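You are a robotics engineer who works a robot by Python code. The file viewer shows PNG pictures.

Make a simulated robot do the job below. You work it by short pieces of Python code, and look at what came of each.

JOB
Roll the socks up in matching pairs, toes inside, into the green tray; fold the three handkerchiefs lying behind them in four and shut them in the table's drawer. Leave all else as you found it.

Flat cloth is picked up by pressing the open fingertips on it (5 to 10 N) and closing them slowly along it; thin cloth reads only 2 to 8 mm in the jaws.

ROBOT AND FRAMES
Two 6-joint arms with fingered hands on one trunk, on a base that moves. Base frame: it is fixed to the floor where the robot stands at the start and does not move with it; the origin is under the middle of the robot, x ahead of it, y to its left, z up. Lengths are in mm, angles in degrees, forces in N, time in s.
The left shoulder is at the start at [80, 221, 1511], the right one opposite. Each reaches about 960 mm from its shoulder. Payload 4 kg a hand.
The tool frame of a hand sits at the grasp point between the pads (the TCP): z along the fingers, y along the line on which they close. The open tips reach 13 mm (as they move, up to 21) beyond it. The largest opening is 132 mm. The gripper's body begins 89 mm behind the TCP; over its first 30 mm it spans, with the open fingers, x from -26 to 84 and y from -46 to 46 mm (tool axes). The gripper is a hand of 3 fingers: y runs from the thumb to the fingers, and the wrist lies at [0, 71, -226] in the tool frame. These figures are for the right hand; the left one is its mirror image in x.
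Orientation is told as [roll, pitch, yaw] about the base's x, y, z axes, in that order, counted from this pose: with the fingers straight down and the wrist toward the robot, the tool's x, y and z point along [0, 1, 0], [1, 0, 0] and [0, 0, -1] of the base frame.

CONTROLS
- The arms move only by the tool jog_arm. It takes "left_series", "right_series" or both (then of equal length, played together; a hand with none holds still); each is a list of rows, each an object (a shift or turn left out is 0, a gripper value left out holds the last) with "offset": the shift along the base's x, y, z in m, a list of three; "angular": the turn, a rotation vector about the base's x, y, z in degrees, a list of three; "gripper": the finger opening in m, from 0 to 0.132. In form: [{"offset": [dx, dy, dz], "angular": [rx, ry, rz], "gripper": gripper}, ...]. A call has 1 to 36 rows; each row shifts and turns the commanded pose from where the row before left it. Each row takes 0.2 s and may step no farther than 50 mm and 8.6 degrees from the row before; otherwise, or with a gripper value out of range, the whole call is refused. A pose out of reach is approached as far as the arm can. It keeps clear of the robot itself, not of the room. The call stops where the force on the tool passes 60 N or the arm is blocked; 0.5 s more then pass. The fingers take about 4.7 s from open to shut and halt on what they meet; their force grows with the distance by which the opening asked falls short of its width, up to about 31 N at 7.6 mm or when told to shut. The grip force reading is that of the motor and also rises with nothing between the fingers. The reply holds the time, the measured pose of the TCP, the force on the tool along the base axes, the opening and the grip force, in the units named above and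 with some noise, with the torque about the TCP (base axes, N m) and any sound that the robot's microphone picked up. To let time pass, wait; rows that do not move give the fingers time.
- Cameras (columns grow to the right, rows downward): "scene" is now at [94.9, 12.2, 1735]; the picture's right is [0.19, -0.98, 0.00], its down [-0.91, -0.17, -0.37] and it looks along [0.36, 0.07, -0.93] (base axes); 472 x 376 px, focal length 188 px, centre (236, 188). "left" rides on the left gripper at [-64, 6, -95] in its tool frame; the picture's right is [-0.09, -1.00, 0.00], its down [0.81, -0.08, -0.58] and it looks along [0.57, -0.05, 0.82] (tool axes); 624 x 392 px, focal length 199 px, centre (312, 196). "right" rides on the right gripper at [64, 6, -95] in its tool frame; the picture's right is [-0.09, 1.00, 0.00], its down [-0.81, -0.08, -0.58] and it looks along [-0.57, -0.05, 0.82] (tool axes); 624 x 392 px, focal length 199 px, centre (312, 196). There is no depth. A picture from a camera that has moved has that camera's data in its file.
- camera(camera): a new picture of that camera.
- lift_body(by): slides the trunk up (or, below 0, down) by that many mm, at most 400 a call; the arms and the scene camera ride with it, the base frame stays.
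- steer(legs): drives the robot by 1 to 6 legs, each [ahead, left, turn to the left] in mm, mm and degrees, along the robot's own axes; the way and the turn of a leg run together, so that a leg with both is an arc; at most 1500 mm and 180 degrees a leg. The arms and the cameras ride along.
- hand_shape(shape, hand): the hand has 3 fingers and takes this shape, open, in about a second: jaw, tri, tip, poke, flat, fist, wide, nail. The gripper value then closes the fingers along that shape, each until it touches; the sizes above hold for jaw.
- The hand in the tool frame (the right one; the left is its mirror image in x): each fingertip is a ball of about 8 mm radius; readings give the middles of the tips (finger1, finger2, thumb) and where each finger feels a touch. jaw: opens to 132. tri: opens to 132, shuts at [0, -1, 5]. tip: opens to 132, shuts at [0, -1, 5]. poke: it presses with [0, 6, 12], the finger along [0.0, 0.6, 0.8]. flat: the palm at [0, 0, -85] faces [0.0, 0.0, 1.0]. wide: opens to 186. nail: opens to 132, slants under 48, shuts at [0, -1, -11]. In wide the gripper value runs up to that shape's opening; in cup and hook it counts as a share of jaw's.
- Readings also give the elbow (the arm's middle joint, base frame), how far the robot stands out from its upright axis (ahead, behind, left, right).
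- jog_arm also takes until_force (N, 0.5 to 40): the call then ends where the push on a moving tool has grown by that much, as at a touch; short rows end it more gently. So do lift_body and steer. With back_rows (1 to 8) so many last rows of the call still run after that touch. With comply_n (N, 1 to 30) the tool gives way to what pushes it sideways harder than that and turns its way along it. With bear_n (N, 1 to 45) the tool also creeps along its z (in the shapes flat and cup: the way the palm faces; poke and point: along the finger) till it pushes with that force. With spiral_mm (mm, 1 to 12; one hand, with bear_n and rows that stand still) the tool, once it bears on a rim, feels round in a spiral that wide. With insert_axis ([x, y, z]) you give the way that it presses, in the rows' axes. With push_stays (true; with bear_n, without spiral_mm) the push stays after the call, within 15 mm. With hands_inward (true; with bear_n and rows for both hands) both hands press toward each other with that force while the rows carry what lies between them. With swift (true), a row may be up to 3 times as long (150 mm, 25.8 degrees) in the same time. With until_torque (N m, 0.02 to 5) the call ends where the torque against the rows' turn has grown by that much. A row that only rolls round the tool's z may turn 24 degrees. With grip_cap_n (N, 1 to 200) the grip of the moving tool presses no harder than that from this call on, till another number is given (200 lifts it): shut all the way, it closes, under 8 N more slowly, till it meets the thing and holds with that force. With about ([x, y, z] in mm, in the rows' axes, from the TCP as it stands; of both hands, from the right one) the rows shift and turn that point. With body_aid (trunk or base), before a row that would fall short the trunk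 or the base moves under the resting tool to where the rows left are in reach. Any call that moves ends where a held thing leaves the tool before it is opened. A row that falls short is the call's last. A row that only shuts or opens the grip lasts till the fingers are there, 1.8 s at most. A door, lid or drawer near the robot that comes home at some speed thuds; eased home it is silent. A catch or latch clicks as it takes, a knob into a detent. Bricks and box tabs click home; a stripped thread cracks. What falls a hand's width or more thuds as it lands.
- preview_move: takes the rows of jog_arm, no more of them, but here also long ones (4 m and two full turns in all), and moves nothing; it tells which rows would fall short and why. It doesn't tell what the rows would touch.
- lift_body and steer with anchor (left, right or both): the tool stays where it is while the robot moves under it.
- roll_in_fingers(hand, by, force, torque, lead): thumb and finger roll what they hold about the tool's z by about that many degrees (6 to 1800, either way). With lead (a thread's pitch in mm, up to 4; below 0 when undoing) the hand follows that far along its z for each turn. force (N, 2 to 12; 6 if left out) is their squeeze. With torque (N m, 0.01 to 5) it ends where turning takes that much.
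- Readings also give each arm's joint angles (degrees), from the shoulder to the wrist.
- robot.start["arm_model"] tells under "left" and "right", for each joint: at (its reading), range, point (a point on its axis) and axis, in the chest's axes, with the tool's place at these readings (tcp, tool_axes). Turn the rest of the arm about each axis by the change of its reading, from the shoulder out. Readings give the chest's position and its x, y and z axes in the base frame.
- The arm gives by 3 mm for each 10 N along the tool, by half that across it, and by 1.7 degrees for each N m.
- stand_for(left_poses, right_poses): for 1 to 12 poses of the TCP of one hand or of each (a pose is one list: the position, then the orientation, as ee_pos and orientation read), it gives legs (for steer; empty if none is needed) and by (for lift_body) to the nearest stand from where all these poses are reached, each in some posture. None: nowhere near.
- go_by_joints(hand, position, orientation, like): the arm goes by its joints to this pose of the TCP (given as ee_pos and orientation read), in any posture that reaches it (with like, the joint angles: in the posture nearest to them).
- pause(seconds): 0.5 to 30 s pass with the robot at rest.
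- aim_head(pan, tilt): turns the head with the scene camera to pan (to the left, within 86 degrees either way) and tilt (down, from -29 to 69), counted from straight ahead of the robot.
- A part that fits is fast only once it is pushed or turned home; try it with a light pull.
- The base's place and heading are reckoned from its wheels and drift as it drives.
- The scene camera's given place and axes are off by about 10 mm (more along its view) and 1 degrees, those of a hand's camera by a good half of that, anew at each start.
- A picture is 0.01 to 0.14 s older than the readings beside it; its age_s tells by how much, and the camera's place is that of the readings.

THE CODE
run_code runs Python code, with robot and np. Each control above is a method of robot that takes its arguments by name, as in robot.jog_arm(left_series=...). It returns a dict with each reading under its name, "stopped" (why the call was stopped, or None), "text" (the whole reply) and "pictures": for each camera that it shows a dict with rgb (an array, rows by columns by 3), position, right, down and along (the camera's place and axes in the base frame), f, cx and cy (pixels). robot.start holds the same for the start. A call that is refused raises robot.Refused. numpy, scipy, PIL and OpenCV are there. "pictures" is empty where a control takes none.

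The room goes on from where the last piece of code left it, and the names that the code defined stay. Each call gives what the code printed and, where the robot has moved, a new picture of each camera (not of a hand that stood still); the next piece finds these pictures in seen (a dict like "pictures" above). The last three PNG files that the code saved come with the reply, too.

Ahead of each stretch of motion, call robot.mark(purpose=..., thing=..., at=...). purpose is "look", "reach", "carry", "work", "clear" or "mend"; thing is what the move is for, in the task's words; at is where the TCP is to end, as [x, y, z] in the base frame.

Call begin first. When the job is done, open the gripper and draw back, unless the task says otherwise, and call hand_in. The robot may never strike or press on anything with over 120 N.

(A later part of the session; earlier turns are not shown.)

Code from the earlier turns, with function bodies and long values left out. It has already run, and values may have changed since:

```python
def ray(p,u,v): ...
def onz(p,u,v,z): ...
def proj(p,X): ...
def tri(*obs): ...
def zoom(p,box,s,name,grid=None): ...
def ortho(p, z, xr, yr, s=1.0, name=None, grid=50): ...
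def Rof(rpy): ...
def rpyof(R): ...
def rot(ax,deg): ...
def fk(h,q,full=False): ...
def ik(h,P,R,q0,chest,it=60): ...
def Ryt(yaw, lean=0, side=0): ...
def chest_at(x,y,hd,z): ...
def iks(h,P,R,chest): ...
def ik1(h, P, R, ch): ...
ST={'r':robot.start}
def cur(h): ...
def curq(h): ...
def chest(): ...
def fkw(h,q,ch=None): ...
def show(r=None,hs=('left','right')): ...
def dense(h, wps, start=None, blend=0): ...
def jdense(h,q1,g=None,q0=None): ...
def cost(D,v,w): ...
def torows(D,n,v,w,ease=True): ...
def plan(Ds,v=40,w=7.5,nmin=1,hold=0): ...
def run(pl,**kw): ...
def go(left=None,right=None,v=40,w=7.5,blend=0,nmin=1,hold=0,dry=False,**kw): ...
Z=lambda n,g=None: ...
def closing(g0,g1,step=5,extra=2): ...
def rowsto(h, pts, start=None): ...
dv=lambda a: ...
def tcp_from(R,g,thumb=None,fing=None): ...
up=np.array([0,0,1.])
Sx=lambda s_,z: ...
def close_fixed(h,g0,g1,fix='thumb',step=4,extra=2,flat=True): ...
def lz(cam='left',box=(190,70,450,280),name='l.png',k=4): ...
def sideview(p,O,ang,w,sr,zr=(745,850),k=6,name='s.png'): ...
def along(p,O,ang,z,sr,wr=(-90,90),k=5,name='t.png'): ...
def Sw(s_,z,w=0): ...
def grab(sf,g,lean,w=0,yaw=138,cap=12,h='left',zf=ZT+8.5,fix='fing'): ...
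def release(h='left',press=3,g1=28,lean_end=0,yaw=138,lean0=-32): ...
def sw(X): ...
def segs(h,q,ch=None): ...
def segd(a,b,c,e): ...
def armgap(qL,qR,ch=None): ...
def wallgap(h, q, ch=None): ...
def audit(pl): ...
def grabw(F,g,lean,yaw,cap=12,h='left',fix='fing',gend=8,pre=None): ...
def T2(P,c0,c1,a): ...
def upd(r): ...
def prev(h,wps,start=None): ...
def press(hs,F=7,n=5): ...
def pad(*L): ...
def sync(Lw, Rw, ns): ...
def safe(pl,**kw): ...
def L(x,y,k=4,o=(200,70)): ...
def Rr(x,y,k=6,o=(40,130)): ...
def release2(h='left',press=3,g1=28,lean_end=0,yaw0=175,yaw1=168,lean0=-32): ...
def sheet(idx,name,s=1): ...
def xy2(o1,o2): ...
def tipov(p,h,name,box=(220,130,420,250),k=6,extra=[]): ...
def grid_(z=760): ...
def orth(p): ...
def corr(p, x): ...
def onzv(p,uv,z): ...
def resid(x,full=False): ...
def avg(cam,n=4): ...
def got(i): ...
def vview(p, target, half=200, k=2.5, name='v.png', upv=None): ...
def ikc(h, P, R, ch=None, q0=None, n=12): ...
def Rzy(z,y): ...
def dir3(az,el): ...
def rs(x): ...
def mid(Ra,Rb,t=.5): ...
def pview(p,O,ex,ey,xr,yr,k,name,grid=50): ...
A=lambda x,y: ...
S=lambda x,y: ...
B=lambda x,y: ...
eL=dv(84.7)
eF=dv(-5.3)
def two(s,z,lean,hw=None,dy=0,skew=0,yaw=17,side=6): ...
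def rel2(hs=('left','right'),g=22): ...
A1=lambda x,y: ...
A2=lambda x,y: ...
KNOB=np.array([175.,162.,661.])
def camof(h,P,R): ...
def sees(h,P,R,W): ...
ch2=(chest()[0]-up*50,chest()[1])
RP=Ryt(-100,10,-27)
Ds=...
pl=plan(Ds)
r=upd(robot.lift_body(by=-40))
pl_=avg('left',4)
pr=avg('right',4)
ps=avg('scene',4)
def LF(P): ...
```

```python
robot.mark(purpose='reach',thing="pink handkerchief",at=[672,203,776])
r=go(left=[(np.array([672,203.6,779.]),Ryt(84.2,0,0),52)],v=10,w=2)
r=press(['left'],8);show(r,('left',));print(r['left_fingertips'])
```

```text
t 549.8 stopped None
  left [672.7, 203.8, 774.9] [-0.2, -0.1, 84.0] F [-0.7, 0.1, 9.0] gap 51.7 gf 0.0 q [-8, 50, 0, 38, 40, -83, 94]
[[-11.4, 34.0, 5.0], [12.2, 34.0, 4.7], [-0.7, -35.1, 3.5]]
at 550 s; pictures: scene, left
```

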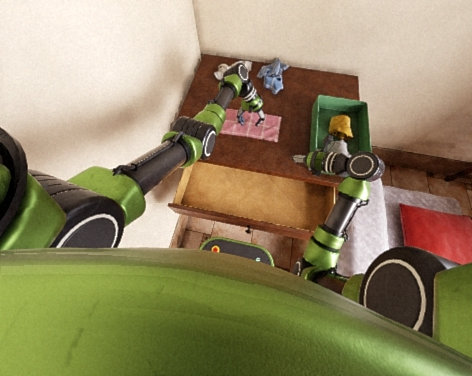

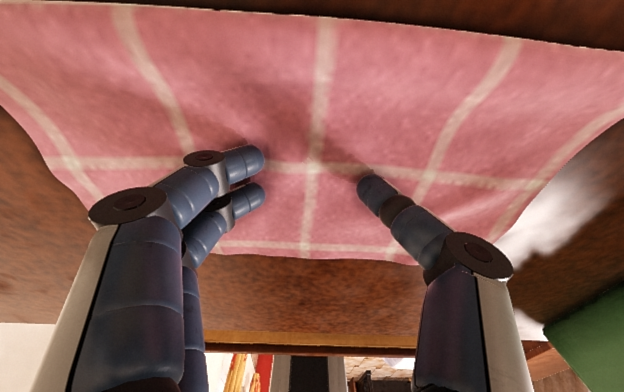

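```python
robot.mark(purpose='work',thing="pink handkerchief",at=[672,203,775])
r=upd(robot.jog_arm(left_series=closing(52,0,4,3),bear_n=8,grip_cap_n=15));show(r,('left',));print(r['left_fingertips'])
pl_=avg('left',3);zoom(pl_,(0,0,624,392),2,'l.png');ps=avg('scene',4);zoom(ps,(190,70,320,170),7,'s.png')
pr=avg('right',3);zoom(pr,(0,0,312,150),3.5,'r.png')
```

```text
t 556.8 stopped None
  left [672.9, 203.0, 771.7] [-0.2, 0.3, 84.0] F [-1.3, 0.0, 9.2] gap 9.7 gf 14.8 q [-8, 50, 0, 36, 40, -82, 93]
[[-11.4, 7.1, 1.7], [11.3, 7.3, 1.5], [0.1, -5.9, -0.1]]
at 557 s; pictures: scene, left, l.png, s.png, r.png
```

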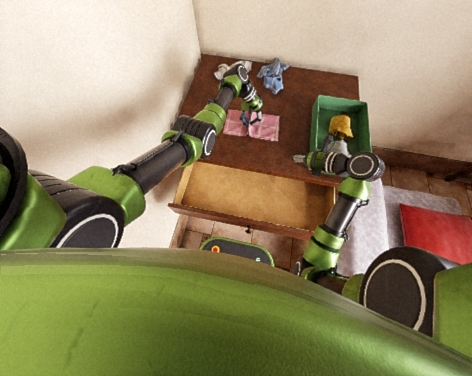

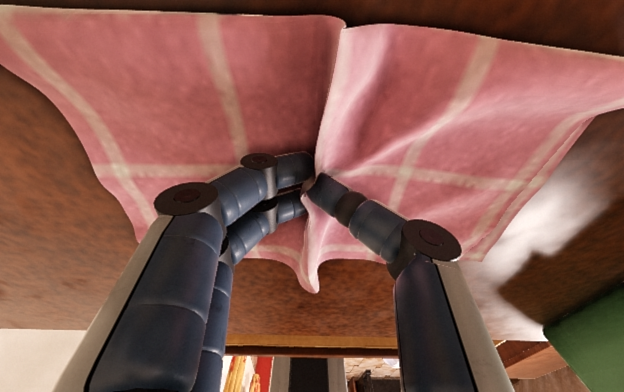

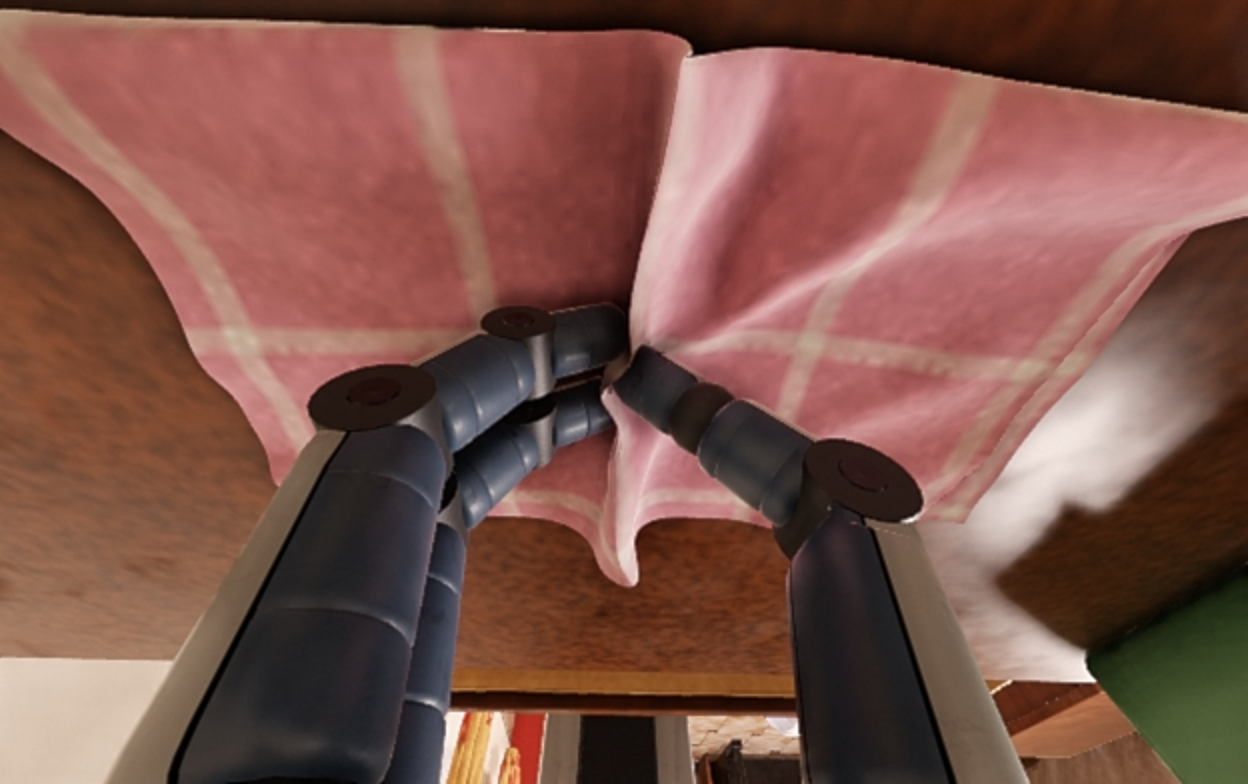

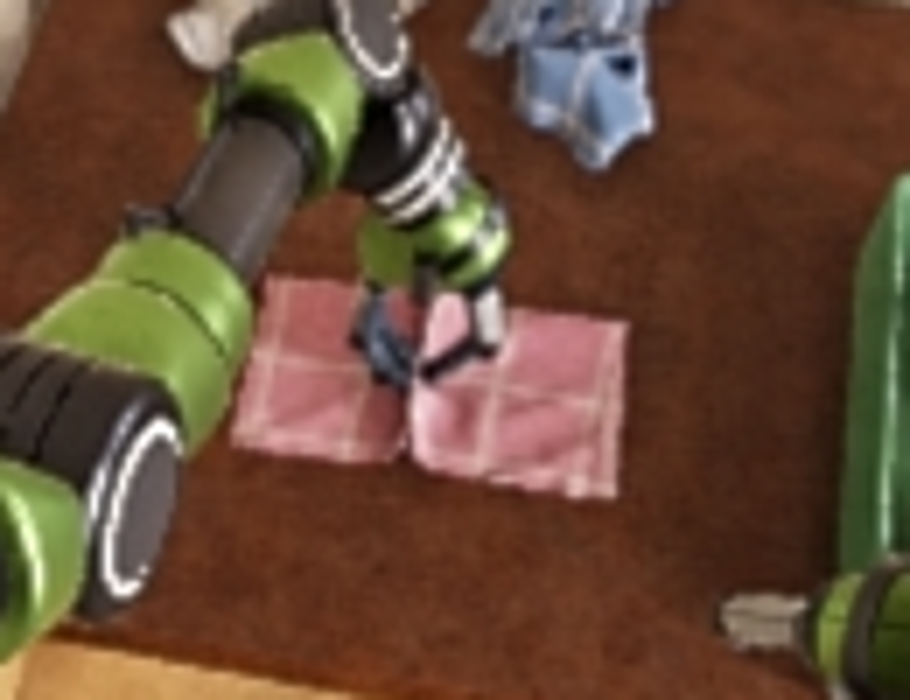

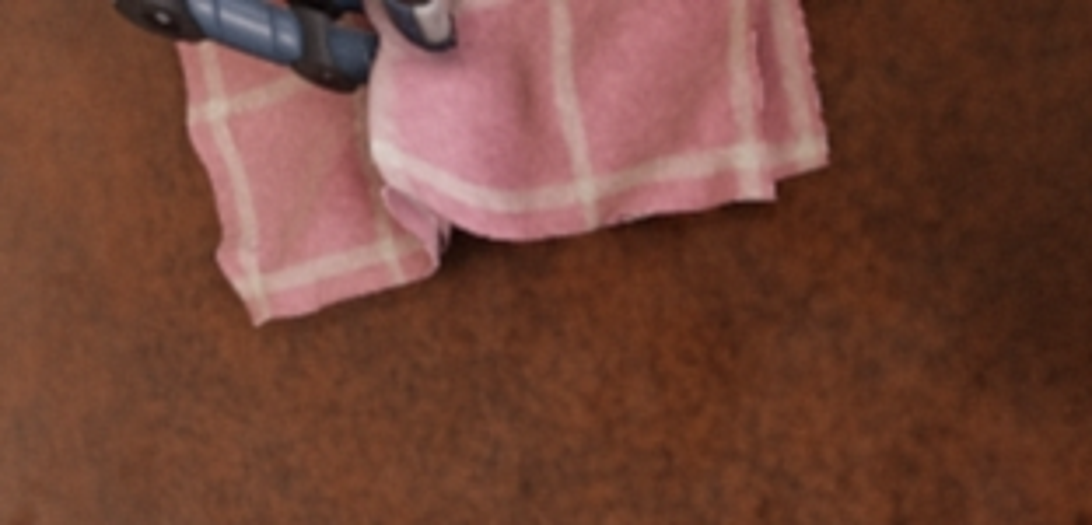

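```python
robot.mark(purpose='work',thing="pink handkerchief",at=[655,205,850])
steps=[4,8,12,14,14,14,8]
r=upd(robot.jog_arm(left_series=[{'offset':((up*s-eF*s*.1)/1000).tolist()} for s in steps]));show(r,('left',))
pl_=avg('left',3);zoom(pl_,(0,0,624,392),2,'l.png');ps=avg('scene',4);zoom(ps,(190,70,320,170),7,'s.png')
pr=avg('right',3);zoom(pr,(0,0,312,150),3.5,'r.png')
```

```text
t 558.9 stopped None
  left [664.3, 204.6, 842.0] [-0.1, 0.3, 84.0] F [0.9, -0.3, -0.3] gap 4.4 gf 15.0 q [-8, 46, 0, 55, 40, -94, 103]
at 559 s; pictures: scene, left, l.png, s.png, r.png
```

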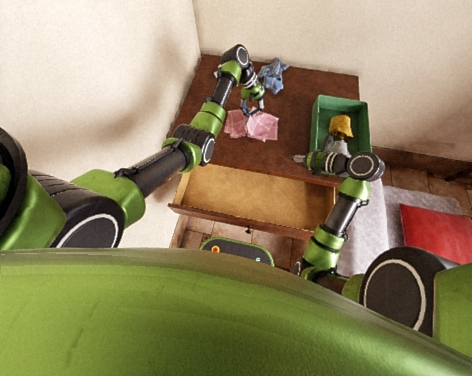

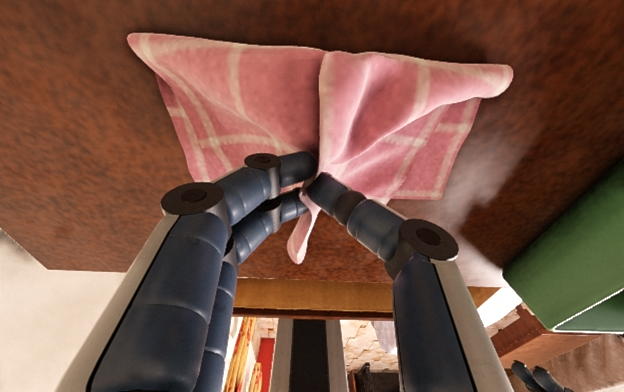

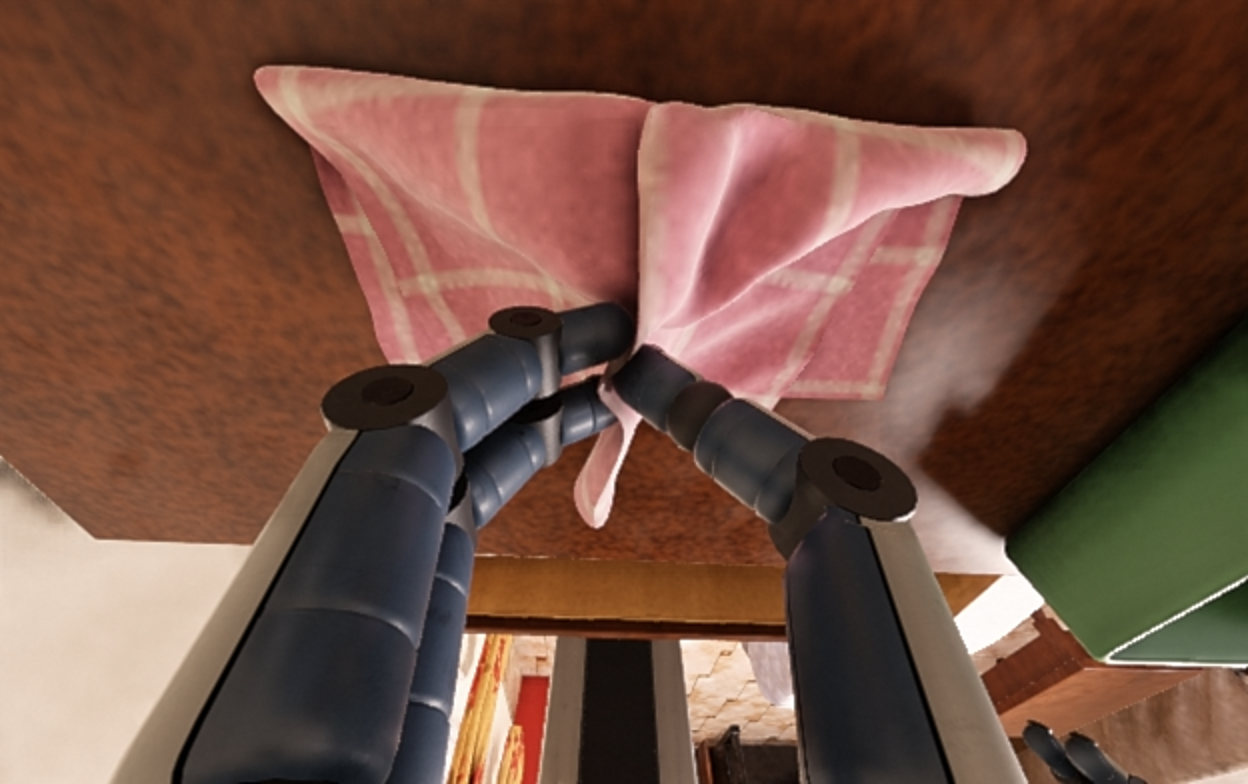

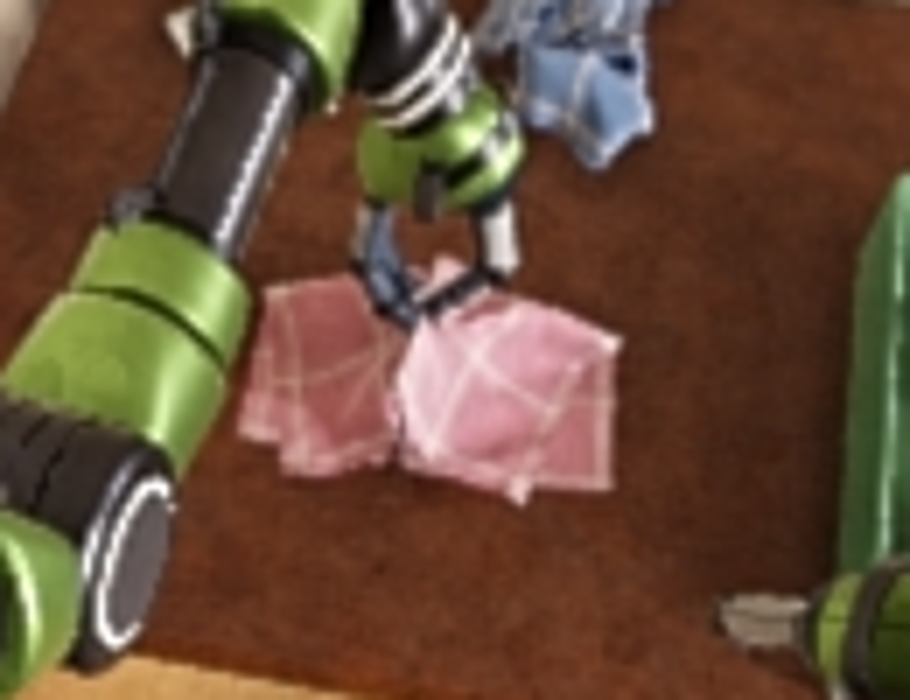

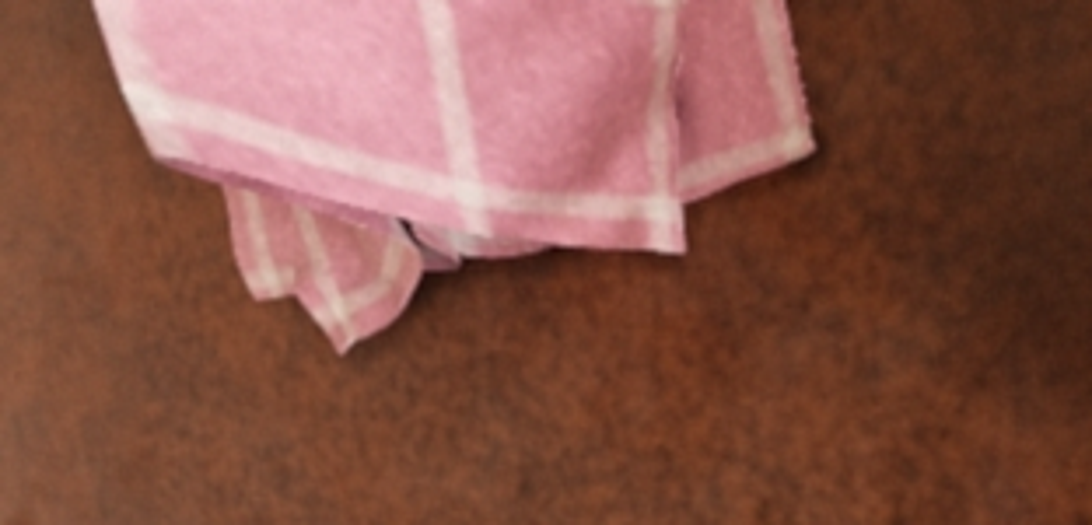

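```python
robot.mark(purpose='mend',thing="pink handkerchief",at=[674,203,776])
r=go(left=[(np.array([675,203.3,777.]),Ryt(84.2,-1.3,0),None)],v=12,w=2);show(r,('left',))
pl_=avg('left',3);zoom(pl_,(0,0,624,392),2,'l.png');ps=avg('scene',4);zoom(ps,(190,70,320,170),7,'s.png')
pr=avg('right',3);zoom(pr,(0,0,312,150),3.5,'r.png')
```

```text
t 560.9 stopped None
  left [675.4, 203.1, 777.6] [0.1, -1.1, 84.0] F [0.2, -0.1, 1.1] gap 3.1 gf 14.9 q [-8, 51, 0, 36, 39, -83, 94]
at 561 s; pictures: scene, left, l.png, s.png, r.png
```

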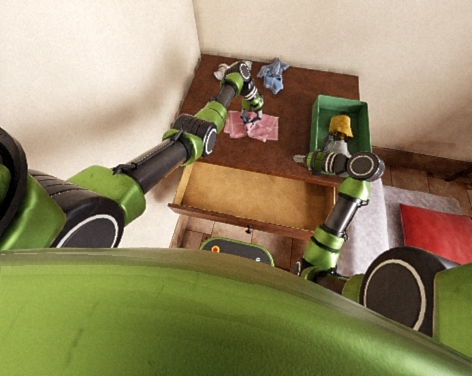

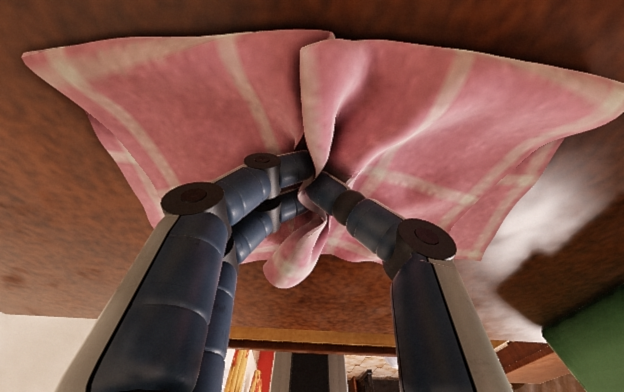

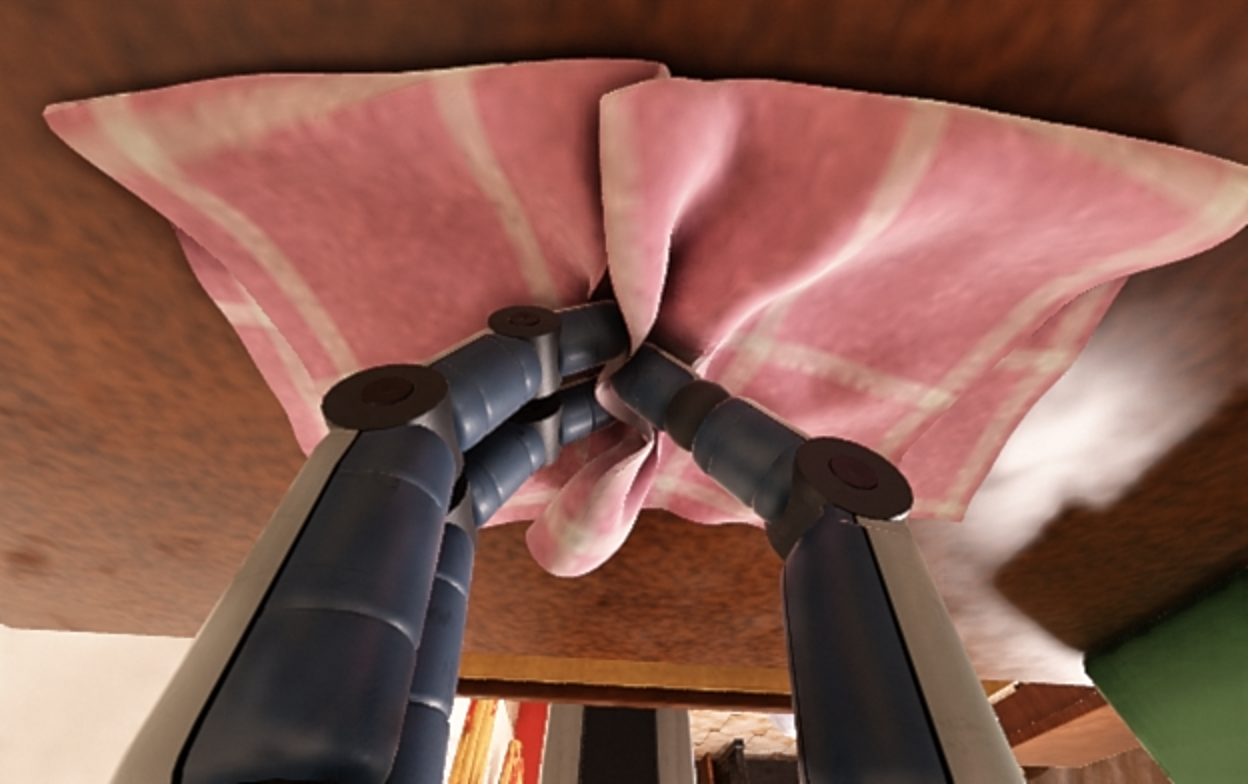

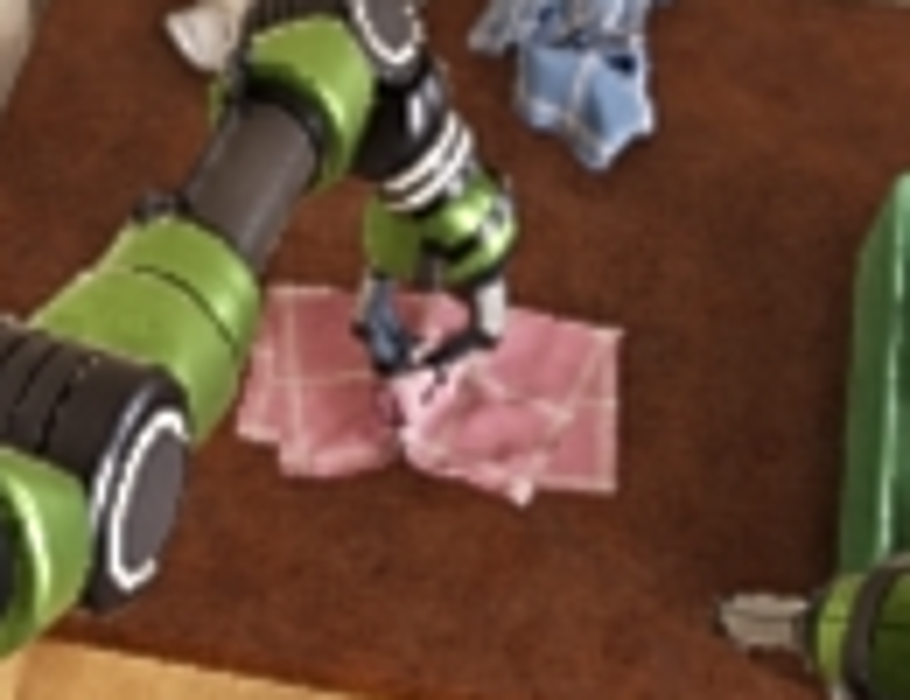

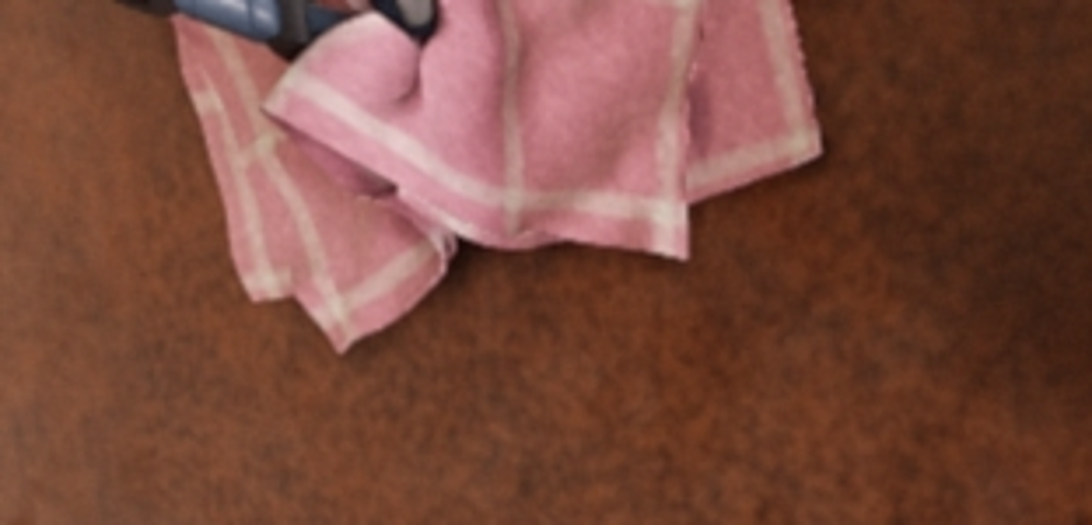

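```python
print(ST['r']['left_fingertips'])
robot.mark(purpose='mend',thing="pink handkerchief",at=[675,203,773])
r=press(['left'],6,3);show(r,('left',));print(r['left_fingertips'])
rows=[{'gripper':g/1000} for g in (12,18,24,30,36,42,48,54,60,66,66)]
r=upd(robot.jog_arm(left_series=rows,bear_n=6));show(r,('left',));print(r['left_fingertips'])
pl_=avg('left',3);zoom(pl_,(0,0,624,392),2,'l.png');ps=avg('scene',4);zoom(ps,(190,70,320,170),7,'s.png')
pr=avg('right',3);zoom(pr,(0,0,312,150),3.5,'r.png')
```

```text
[[-11.9, 6.6, 3.9], [13.0, 6.2, 4.6], [0.1, -4.9, 1.5]]
t 563.3 stopped None
  left [675.9, 203.3, 773.6] [0.0, -1.6, 84.1] F [0.6, 0.9, 6.8] gap 3.3 gf 15.0 q [-8, 51, 0, 35, 38, -82, 94]
[[-11.9, 6.6, 3.9], [13.0, 6.2, 4.6], [0.1, -4.9, 1.5]]
t 566.8 stopped None
  left [676.2, 202.4, 775.2] [0.0, -1.1, 84.0] F [0.6, 1.2, 6.8] gap 56.3 gf 0.0 q [-8, 51, 0, 35, 39, -82, 94]
[[-11.7, 36.0, 4.2], [11.8, 37.0, 4.9], [0.1, -36.3, 3.9]]
at 567 s; pictures: scene, left, l.png, s.png, r.png
```

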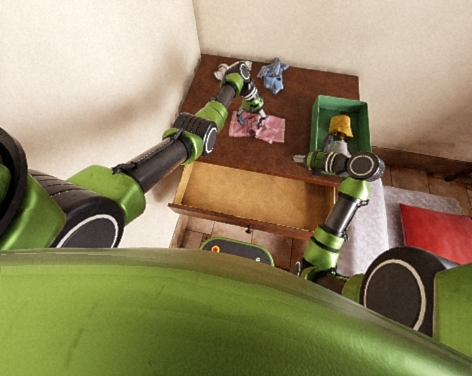

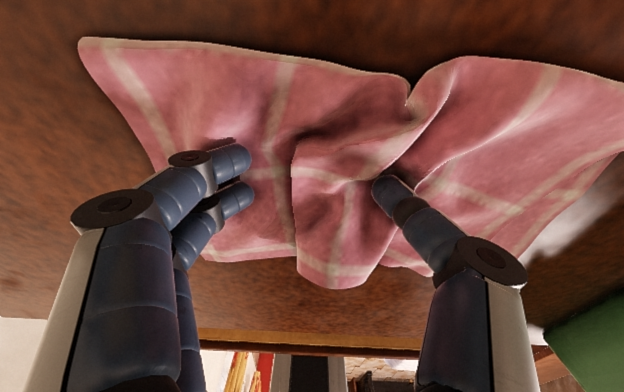

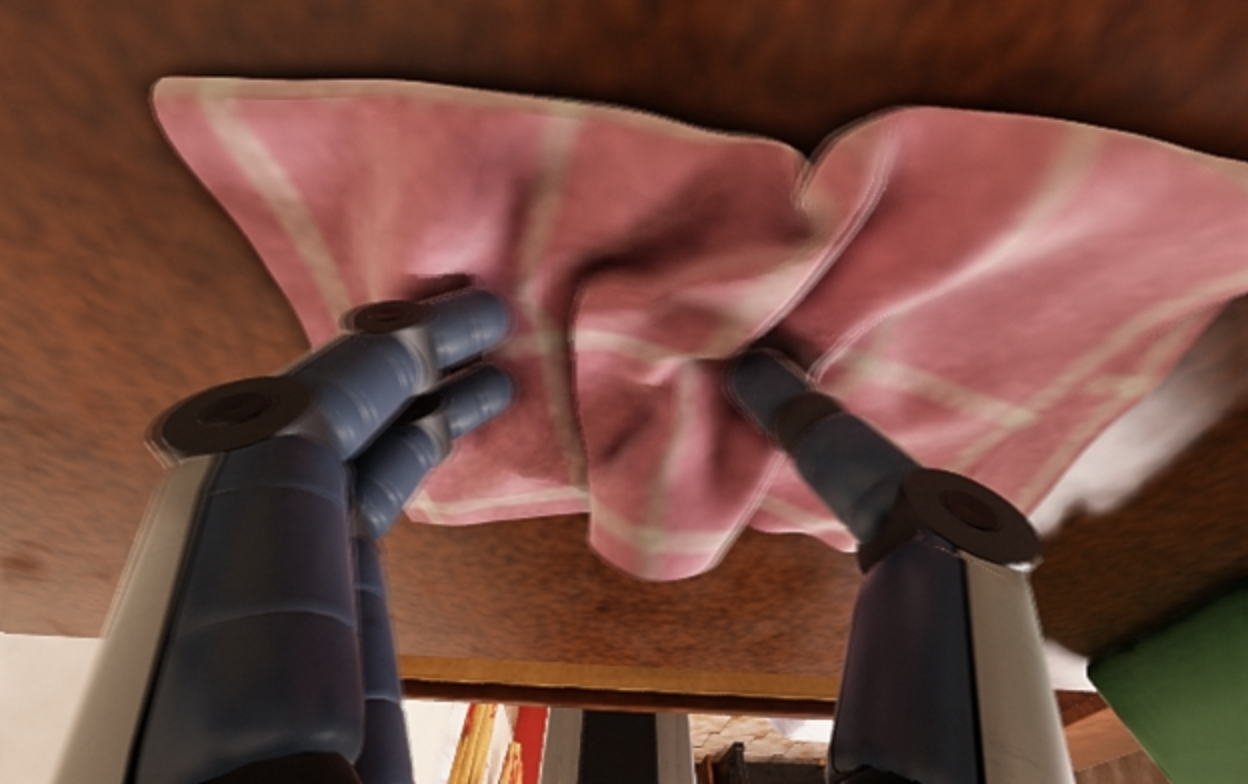

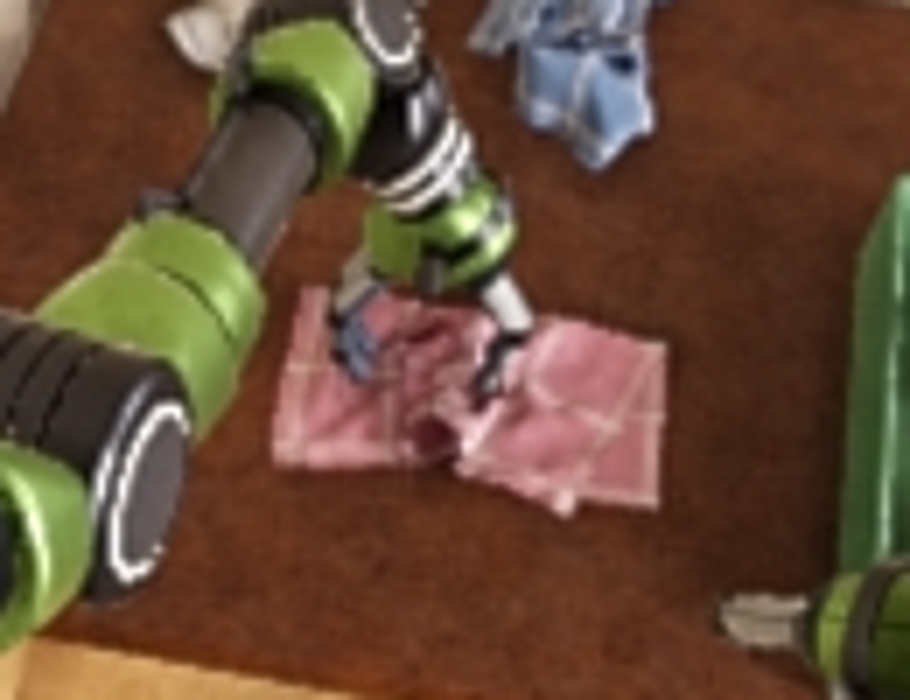

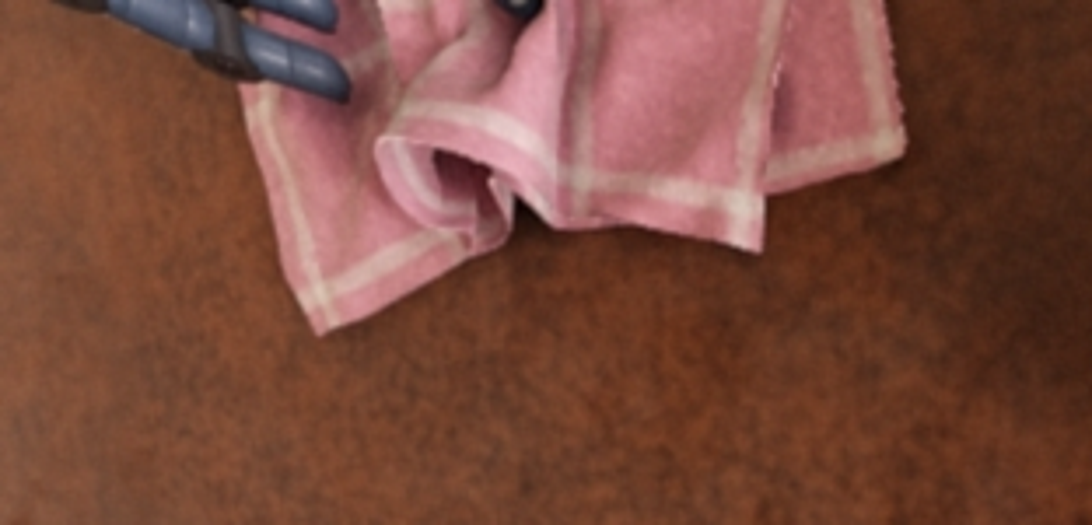

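```python
robot.mark(purpose='mend',thing="pink handkerchief",at=[668,268,790])
P,R=cur('left')
r=go(left=[(P+[0,2,24],None,60),(np.array([668,262,806.]),Ryt(84.2,-.6,0),42)],v=14,w=2,blend=12);show(r,('left',))
pl_=avg('left',3);ps=avg('scene',6);pr=avg('right',3)
ortho(pl_,765,(540,780),(-20,360),2.6,'l.png');ortho(ps,765,(540,780),(-20,360),2.6,'s.png');ortho(pr,765,(540,780),(-20,360),2.6,'r.png')
for yaw in(-150,-165,-185):
    for side in (0,):
        print(yaw,[ikc('right',[650,y,775],Ryt(yaw,0,side)) for y in(125,20)])
print([(j['range']) for j in robot.start['arm_model']['right']['joints']] if 'joints' in robot.start['arm_model']['right'] else robot.start['arm_model']['right'].keys())
print({k:v for k,v in ST['r'].items() if 'torque' in k})
```

```text
>> stopped in row 3 (left hand): the held thing left the tool; the commanded pose is now the measured one
t 568.5 stopped stopped in row 3 (left hand): the held thing left the tool; the commanded pose is now the measured one
  left [674.1, 214.9, 796.3] [0.2, -1.3, 84.0] F [0.3, -0.4, -0.2] gap 41.6 gf 0.1 q [-7, 49, 0, 44, 38, -87, 97]
-150 [([-16, 36, 0, 62, 14, -61, 157], True, 15), ([-5, 34, 0, 66, 21, -65, 147], True, 19)]
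-165 [([-17, 35, 0, 64, 2, -59, 172], False, 0), ([-7, 33, 0, 68, 10, -62, 165], True, 7)]
-185 [([-20, 38, 0, 60, -14, -60, 172], False, 0), ([-10, 33, 0, 67, -7, -61, 172], False, 0)]
dict_keys(['at', 'range', 'point', 'axis', 'slides', 'tcp', 'tool_axes'])
{}
at 569 s; pictures: scene, left, l.png, s.png, r.png
```

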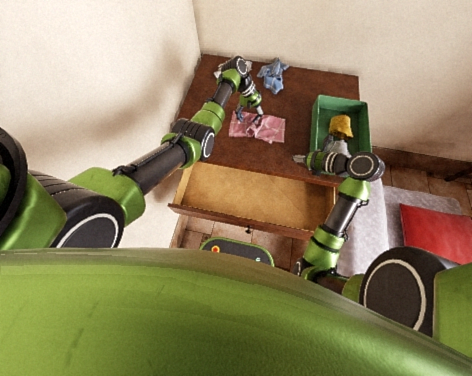

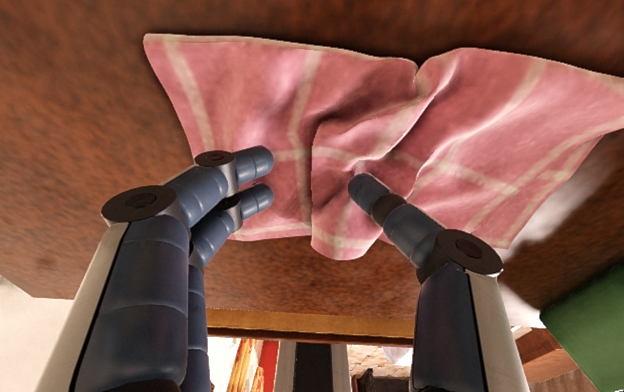

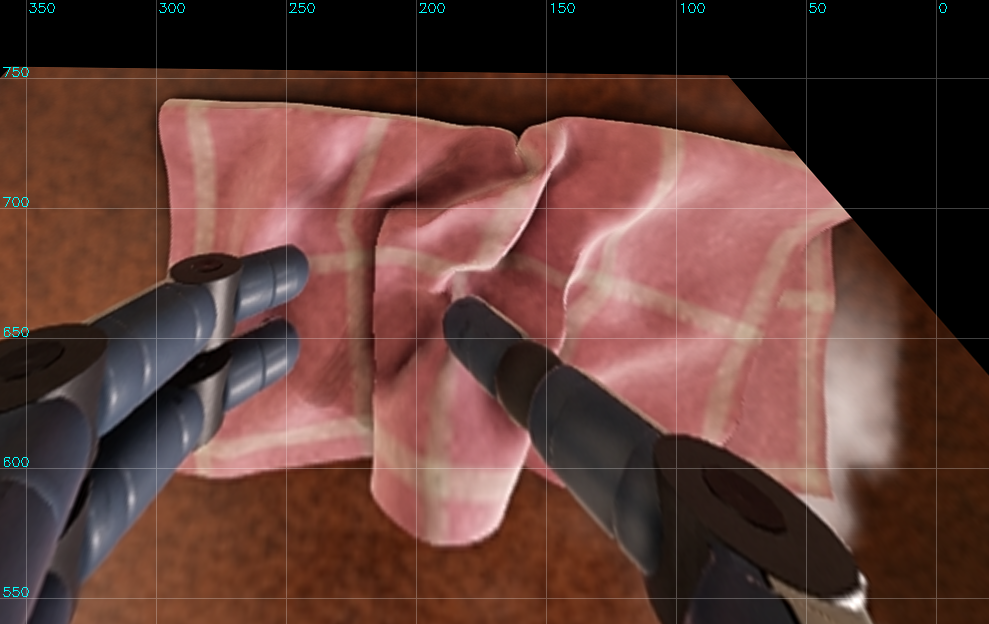

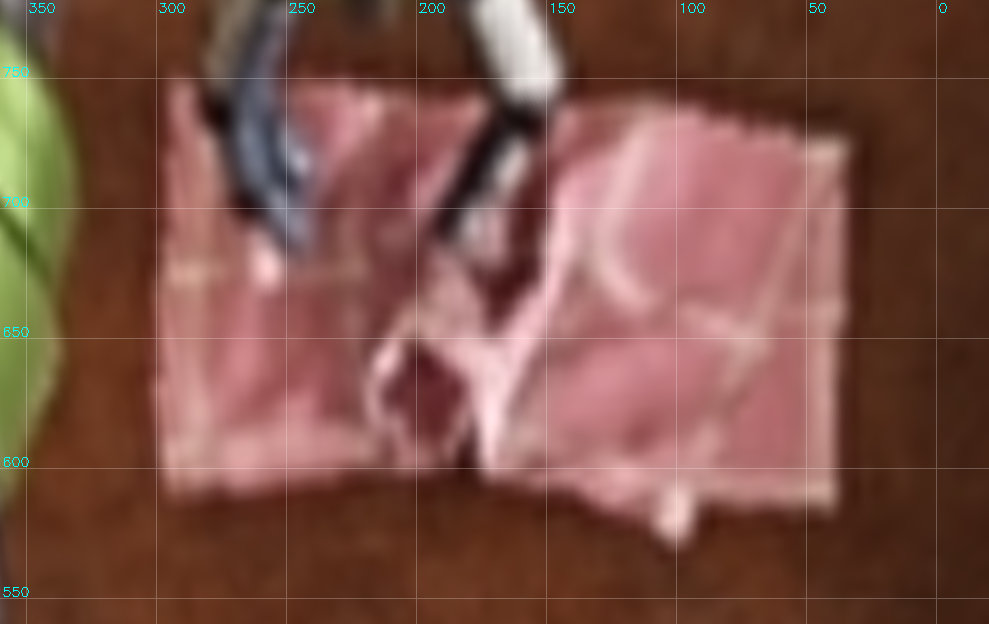

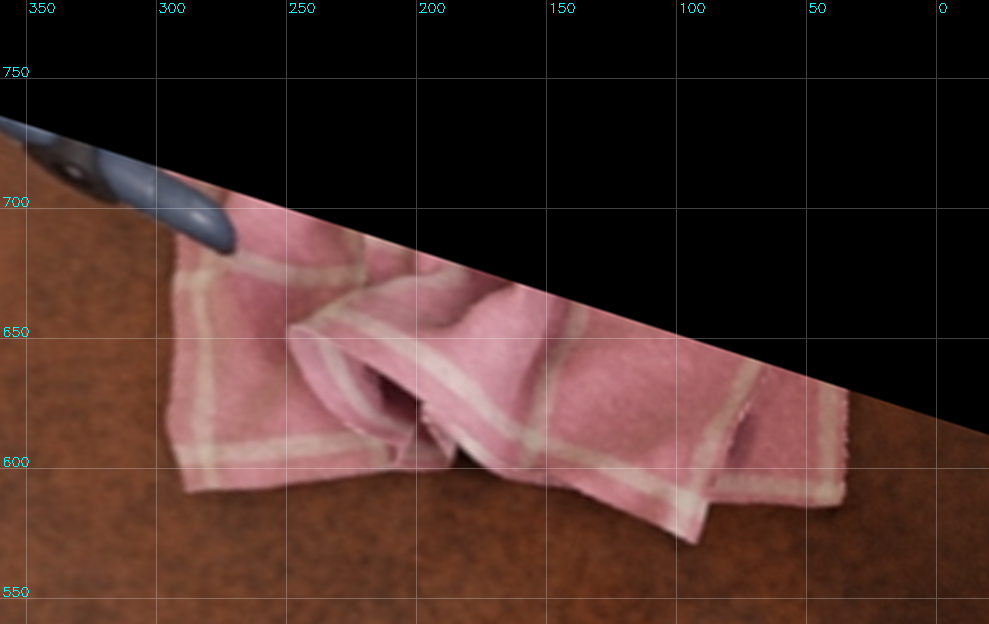

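```python
print([k for k in ST['r'] if 'left' in k]); print([l for l in ST['r']['text'].split('\n') if 'orque' in l])
robot.mark(purpose='mend',thing="pink handkerchief",at=[597,110,775])
RS=Ryt(-100,8,-20);tip2=np.array([-12,8,4.5])
PS=np.array([597,110,764+8.])-RS@tip2;print(PS,ikc('right',PS,RS),ikc('right',PS+[23,-92,0],RS))
Ds={'left':dense('left',[(np.array([668,252,800.]),Ryt(84.2,-.6,0),32),(np.array([668,259,780.]),Ryt(84.2,-.6,0),32)],blend=8),
    'right':dense('right',[(PS+[-25,-15,60],RS,0),(PS+[-2,0,5],RS,0)],blend=25)}
pl=plan(Ds,v=26,w=4);r=safe(pl);show(r)
pr=avg('right',3);tipov(pr,'right','r.png',box=(100,20,520,300),k=3);print(r['right_fingertips'])
```

```text
['left_ee_pos', 'left_orientation', 'left_wrist_force', 'left_moment', 'left_finger_gap', 'left_grip_force', 'left_shape', 'left_fingertips', 'left_joint angles', 'left_elbow', 'trunk travel left (down, up)', "left joints allow a turn about the tool's z of", 'left_mean force', 'left_touch', 'stopped in row 4 (left hand)', 'left hand out of reach, approached as far as the arm can', 'stopped in row 10 (left hand)', 'stopped in row 6 (left hand)', 'stopped in row 3 (left hand)']
[]
[607.49594025 115.55769863 781.33794539] ([-10, 22, 0, 82, 43, -76, 96], True, 17) ([0, 26, 0, 76, 47, -81, 87], True, 16)
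rows 11 min arm gap 78 (row 10), wall gap 152, min z L 780 R 786
t 571.4 stopped None
  left [667.7, 259.4, 780.5] [0.2, -0.8, 84.0] F [0.3, -0.4, 0.2] gap 31.0 gf 0.1 q [-4, 45, 0, 48, 39, -90, 94]
  right [605.3, 116.3, 786.8] [20.4, 7.3, -97.3] F [-1.5, 0.9, 0.6] gap 0.0 gf 2.6 q [-10, 21, 0, 84, 42, -76, 97]
[[12.0, 3.1, 3.1], [-11.9, 2.1, 3.7], [-0.6, -2.9, 2.1]]
at 572 s; pictures: scene, right, left, r.png
```

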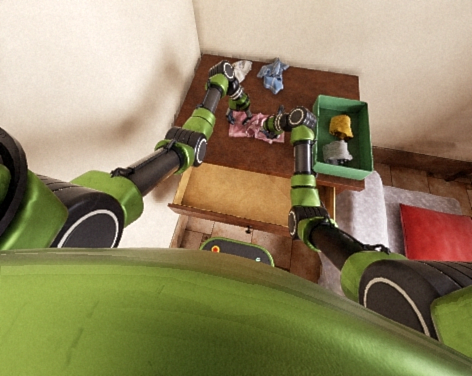

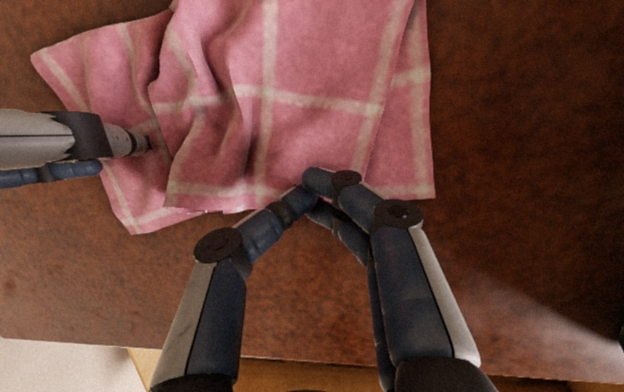

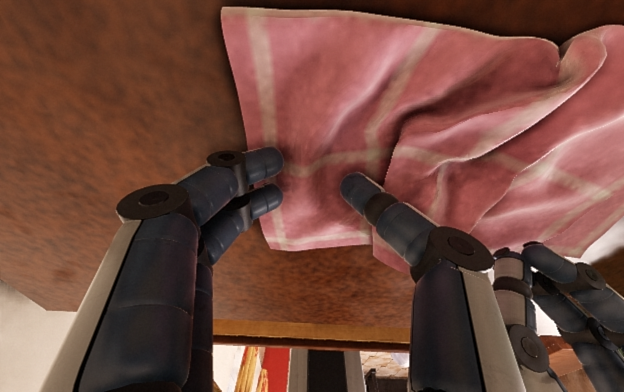

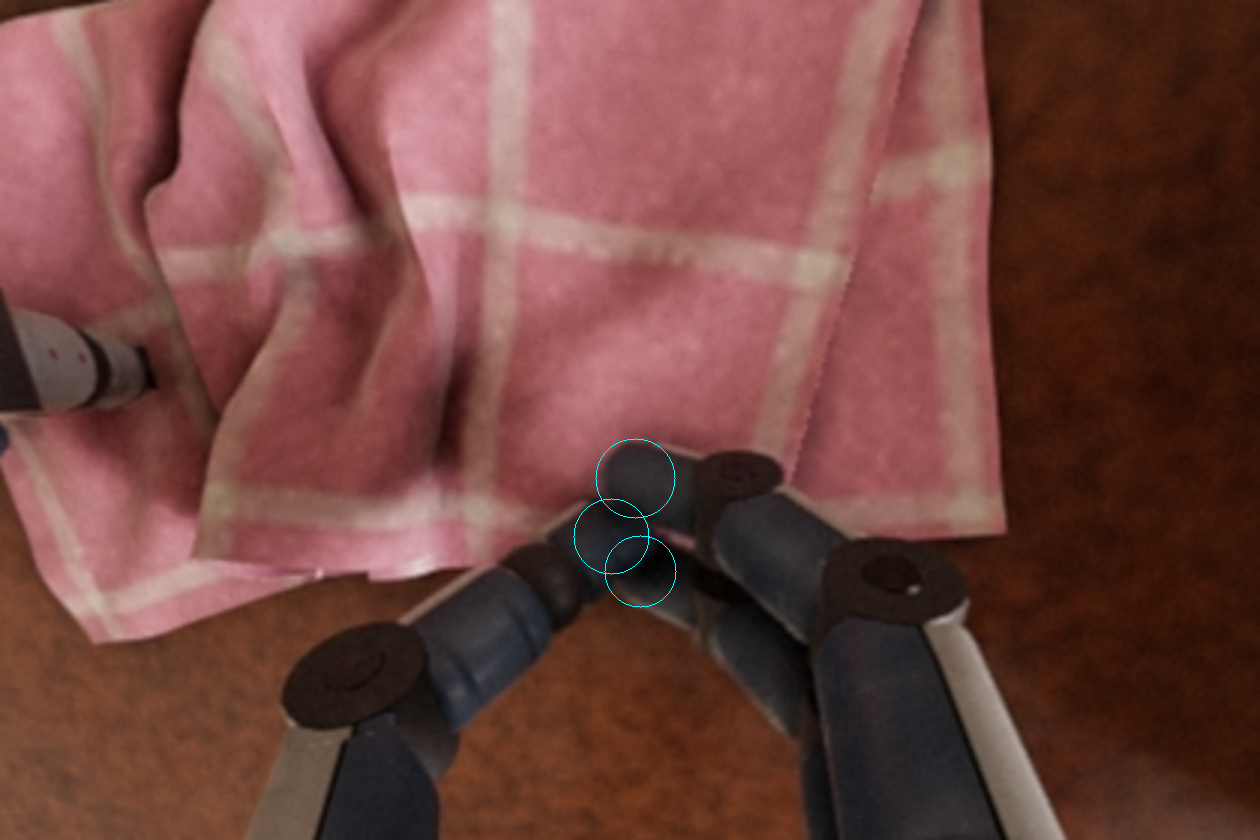

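```python
robot.mark(purpose='mend',thing="pink handkerchief",at=[630,25,781])
m0=np.array(ST['r']['left_moment'])
r=upd(robot.jog_arm(left_series=[{'offset':[0,0,-.003]}]+Z(4),bear_n=9,push_stays=True));show(r,('left',));print(m0,r['left_moment'],r['left_fingertips'])
f0=np.array(r['right_wrist_force'])
r=upd(robot.jog_arm(right_series=[{'offset':[.005,-.005,-.004]}]+Z(3),bear_n=3.5));show(r,('right',))
P,R=cur('right');print(P+R@np.array(r['right_fingertips'][1]))
d=np.array([18,-88,0.])
ws=np.array([3,6,9,10,10,10,10,10,9,7,4.]);ws/=ws.sum()
r=upd(robot.jog_arm(right_series=[{'offset':(d*w/1000).tolist()} for w in ws],bear_n=3.5));show(r)
ps=avg('scene',6);pr=avg('right',3);pl_=avg('left',3)
ortho(ps,765,(540,780),(-40,340),2.6,'s.png');zoom(pr,(0,0,624,392),2,'r.png')
```

```text
t 573.3 stopped None
  left [668.7, 258.8, 774.8] [-0.3, -0.5, 84.0] F [-2.1, -0.6, 9.4] gap 33.0 gf 0.0 q [-3, 45, 0, 46, 39, -89, 93]
[0.06 0.04 0.01] [-0.07, 0.05, -0.03] [[-11.9, 23.7, 4.5], [12.1, 24.4, 4.3], [-0.4, -24.9, 3.9]]
t 574.8 stopped None
  right [609.7, 111.2, 783.0] [20.4, 7.4, -97.3] F [-1.1, 0.9, 1.0] gap 0.0 gf 2.5 q [-10, 22, 0, 83, 43, -76, 95]
[599.5181584  112.02385328 775.02307281]
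t 577.7 stopped None
  left [669.0, 258.5, 775.1] [-0.2, -0.5, 83.9] F [-1.8, 0.4, 9.1] gap 32.8 gf 0.0 q [-3, 45, 0, 46, 39, -89, 93]
  right [629.6, 23.4, 777.8] [20.4, 7.4, -97.3] F [-1.3, 0.9, 0.4] gap 0.0 gf 19.2 q [0, 25, 0, 77, 47, -81, 87]
at 578 s; pictures: scene, right, left, s.png, r.png
```

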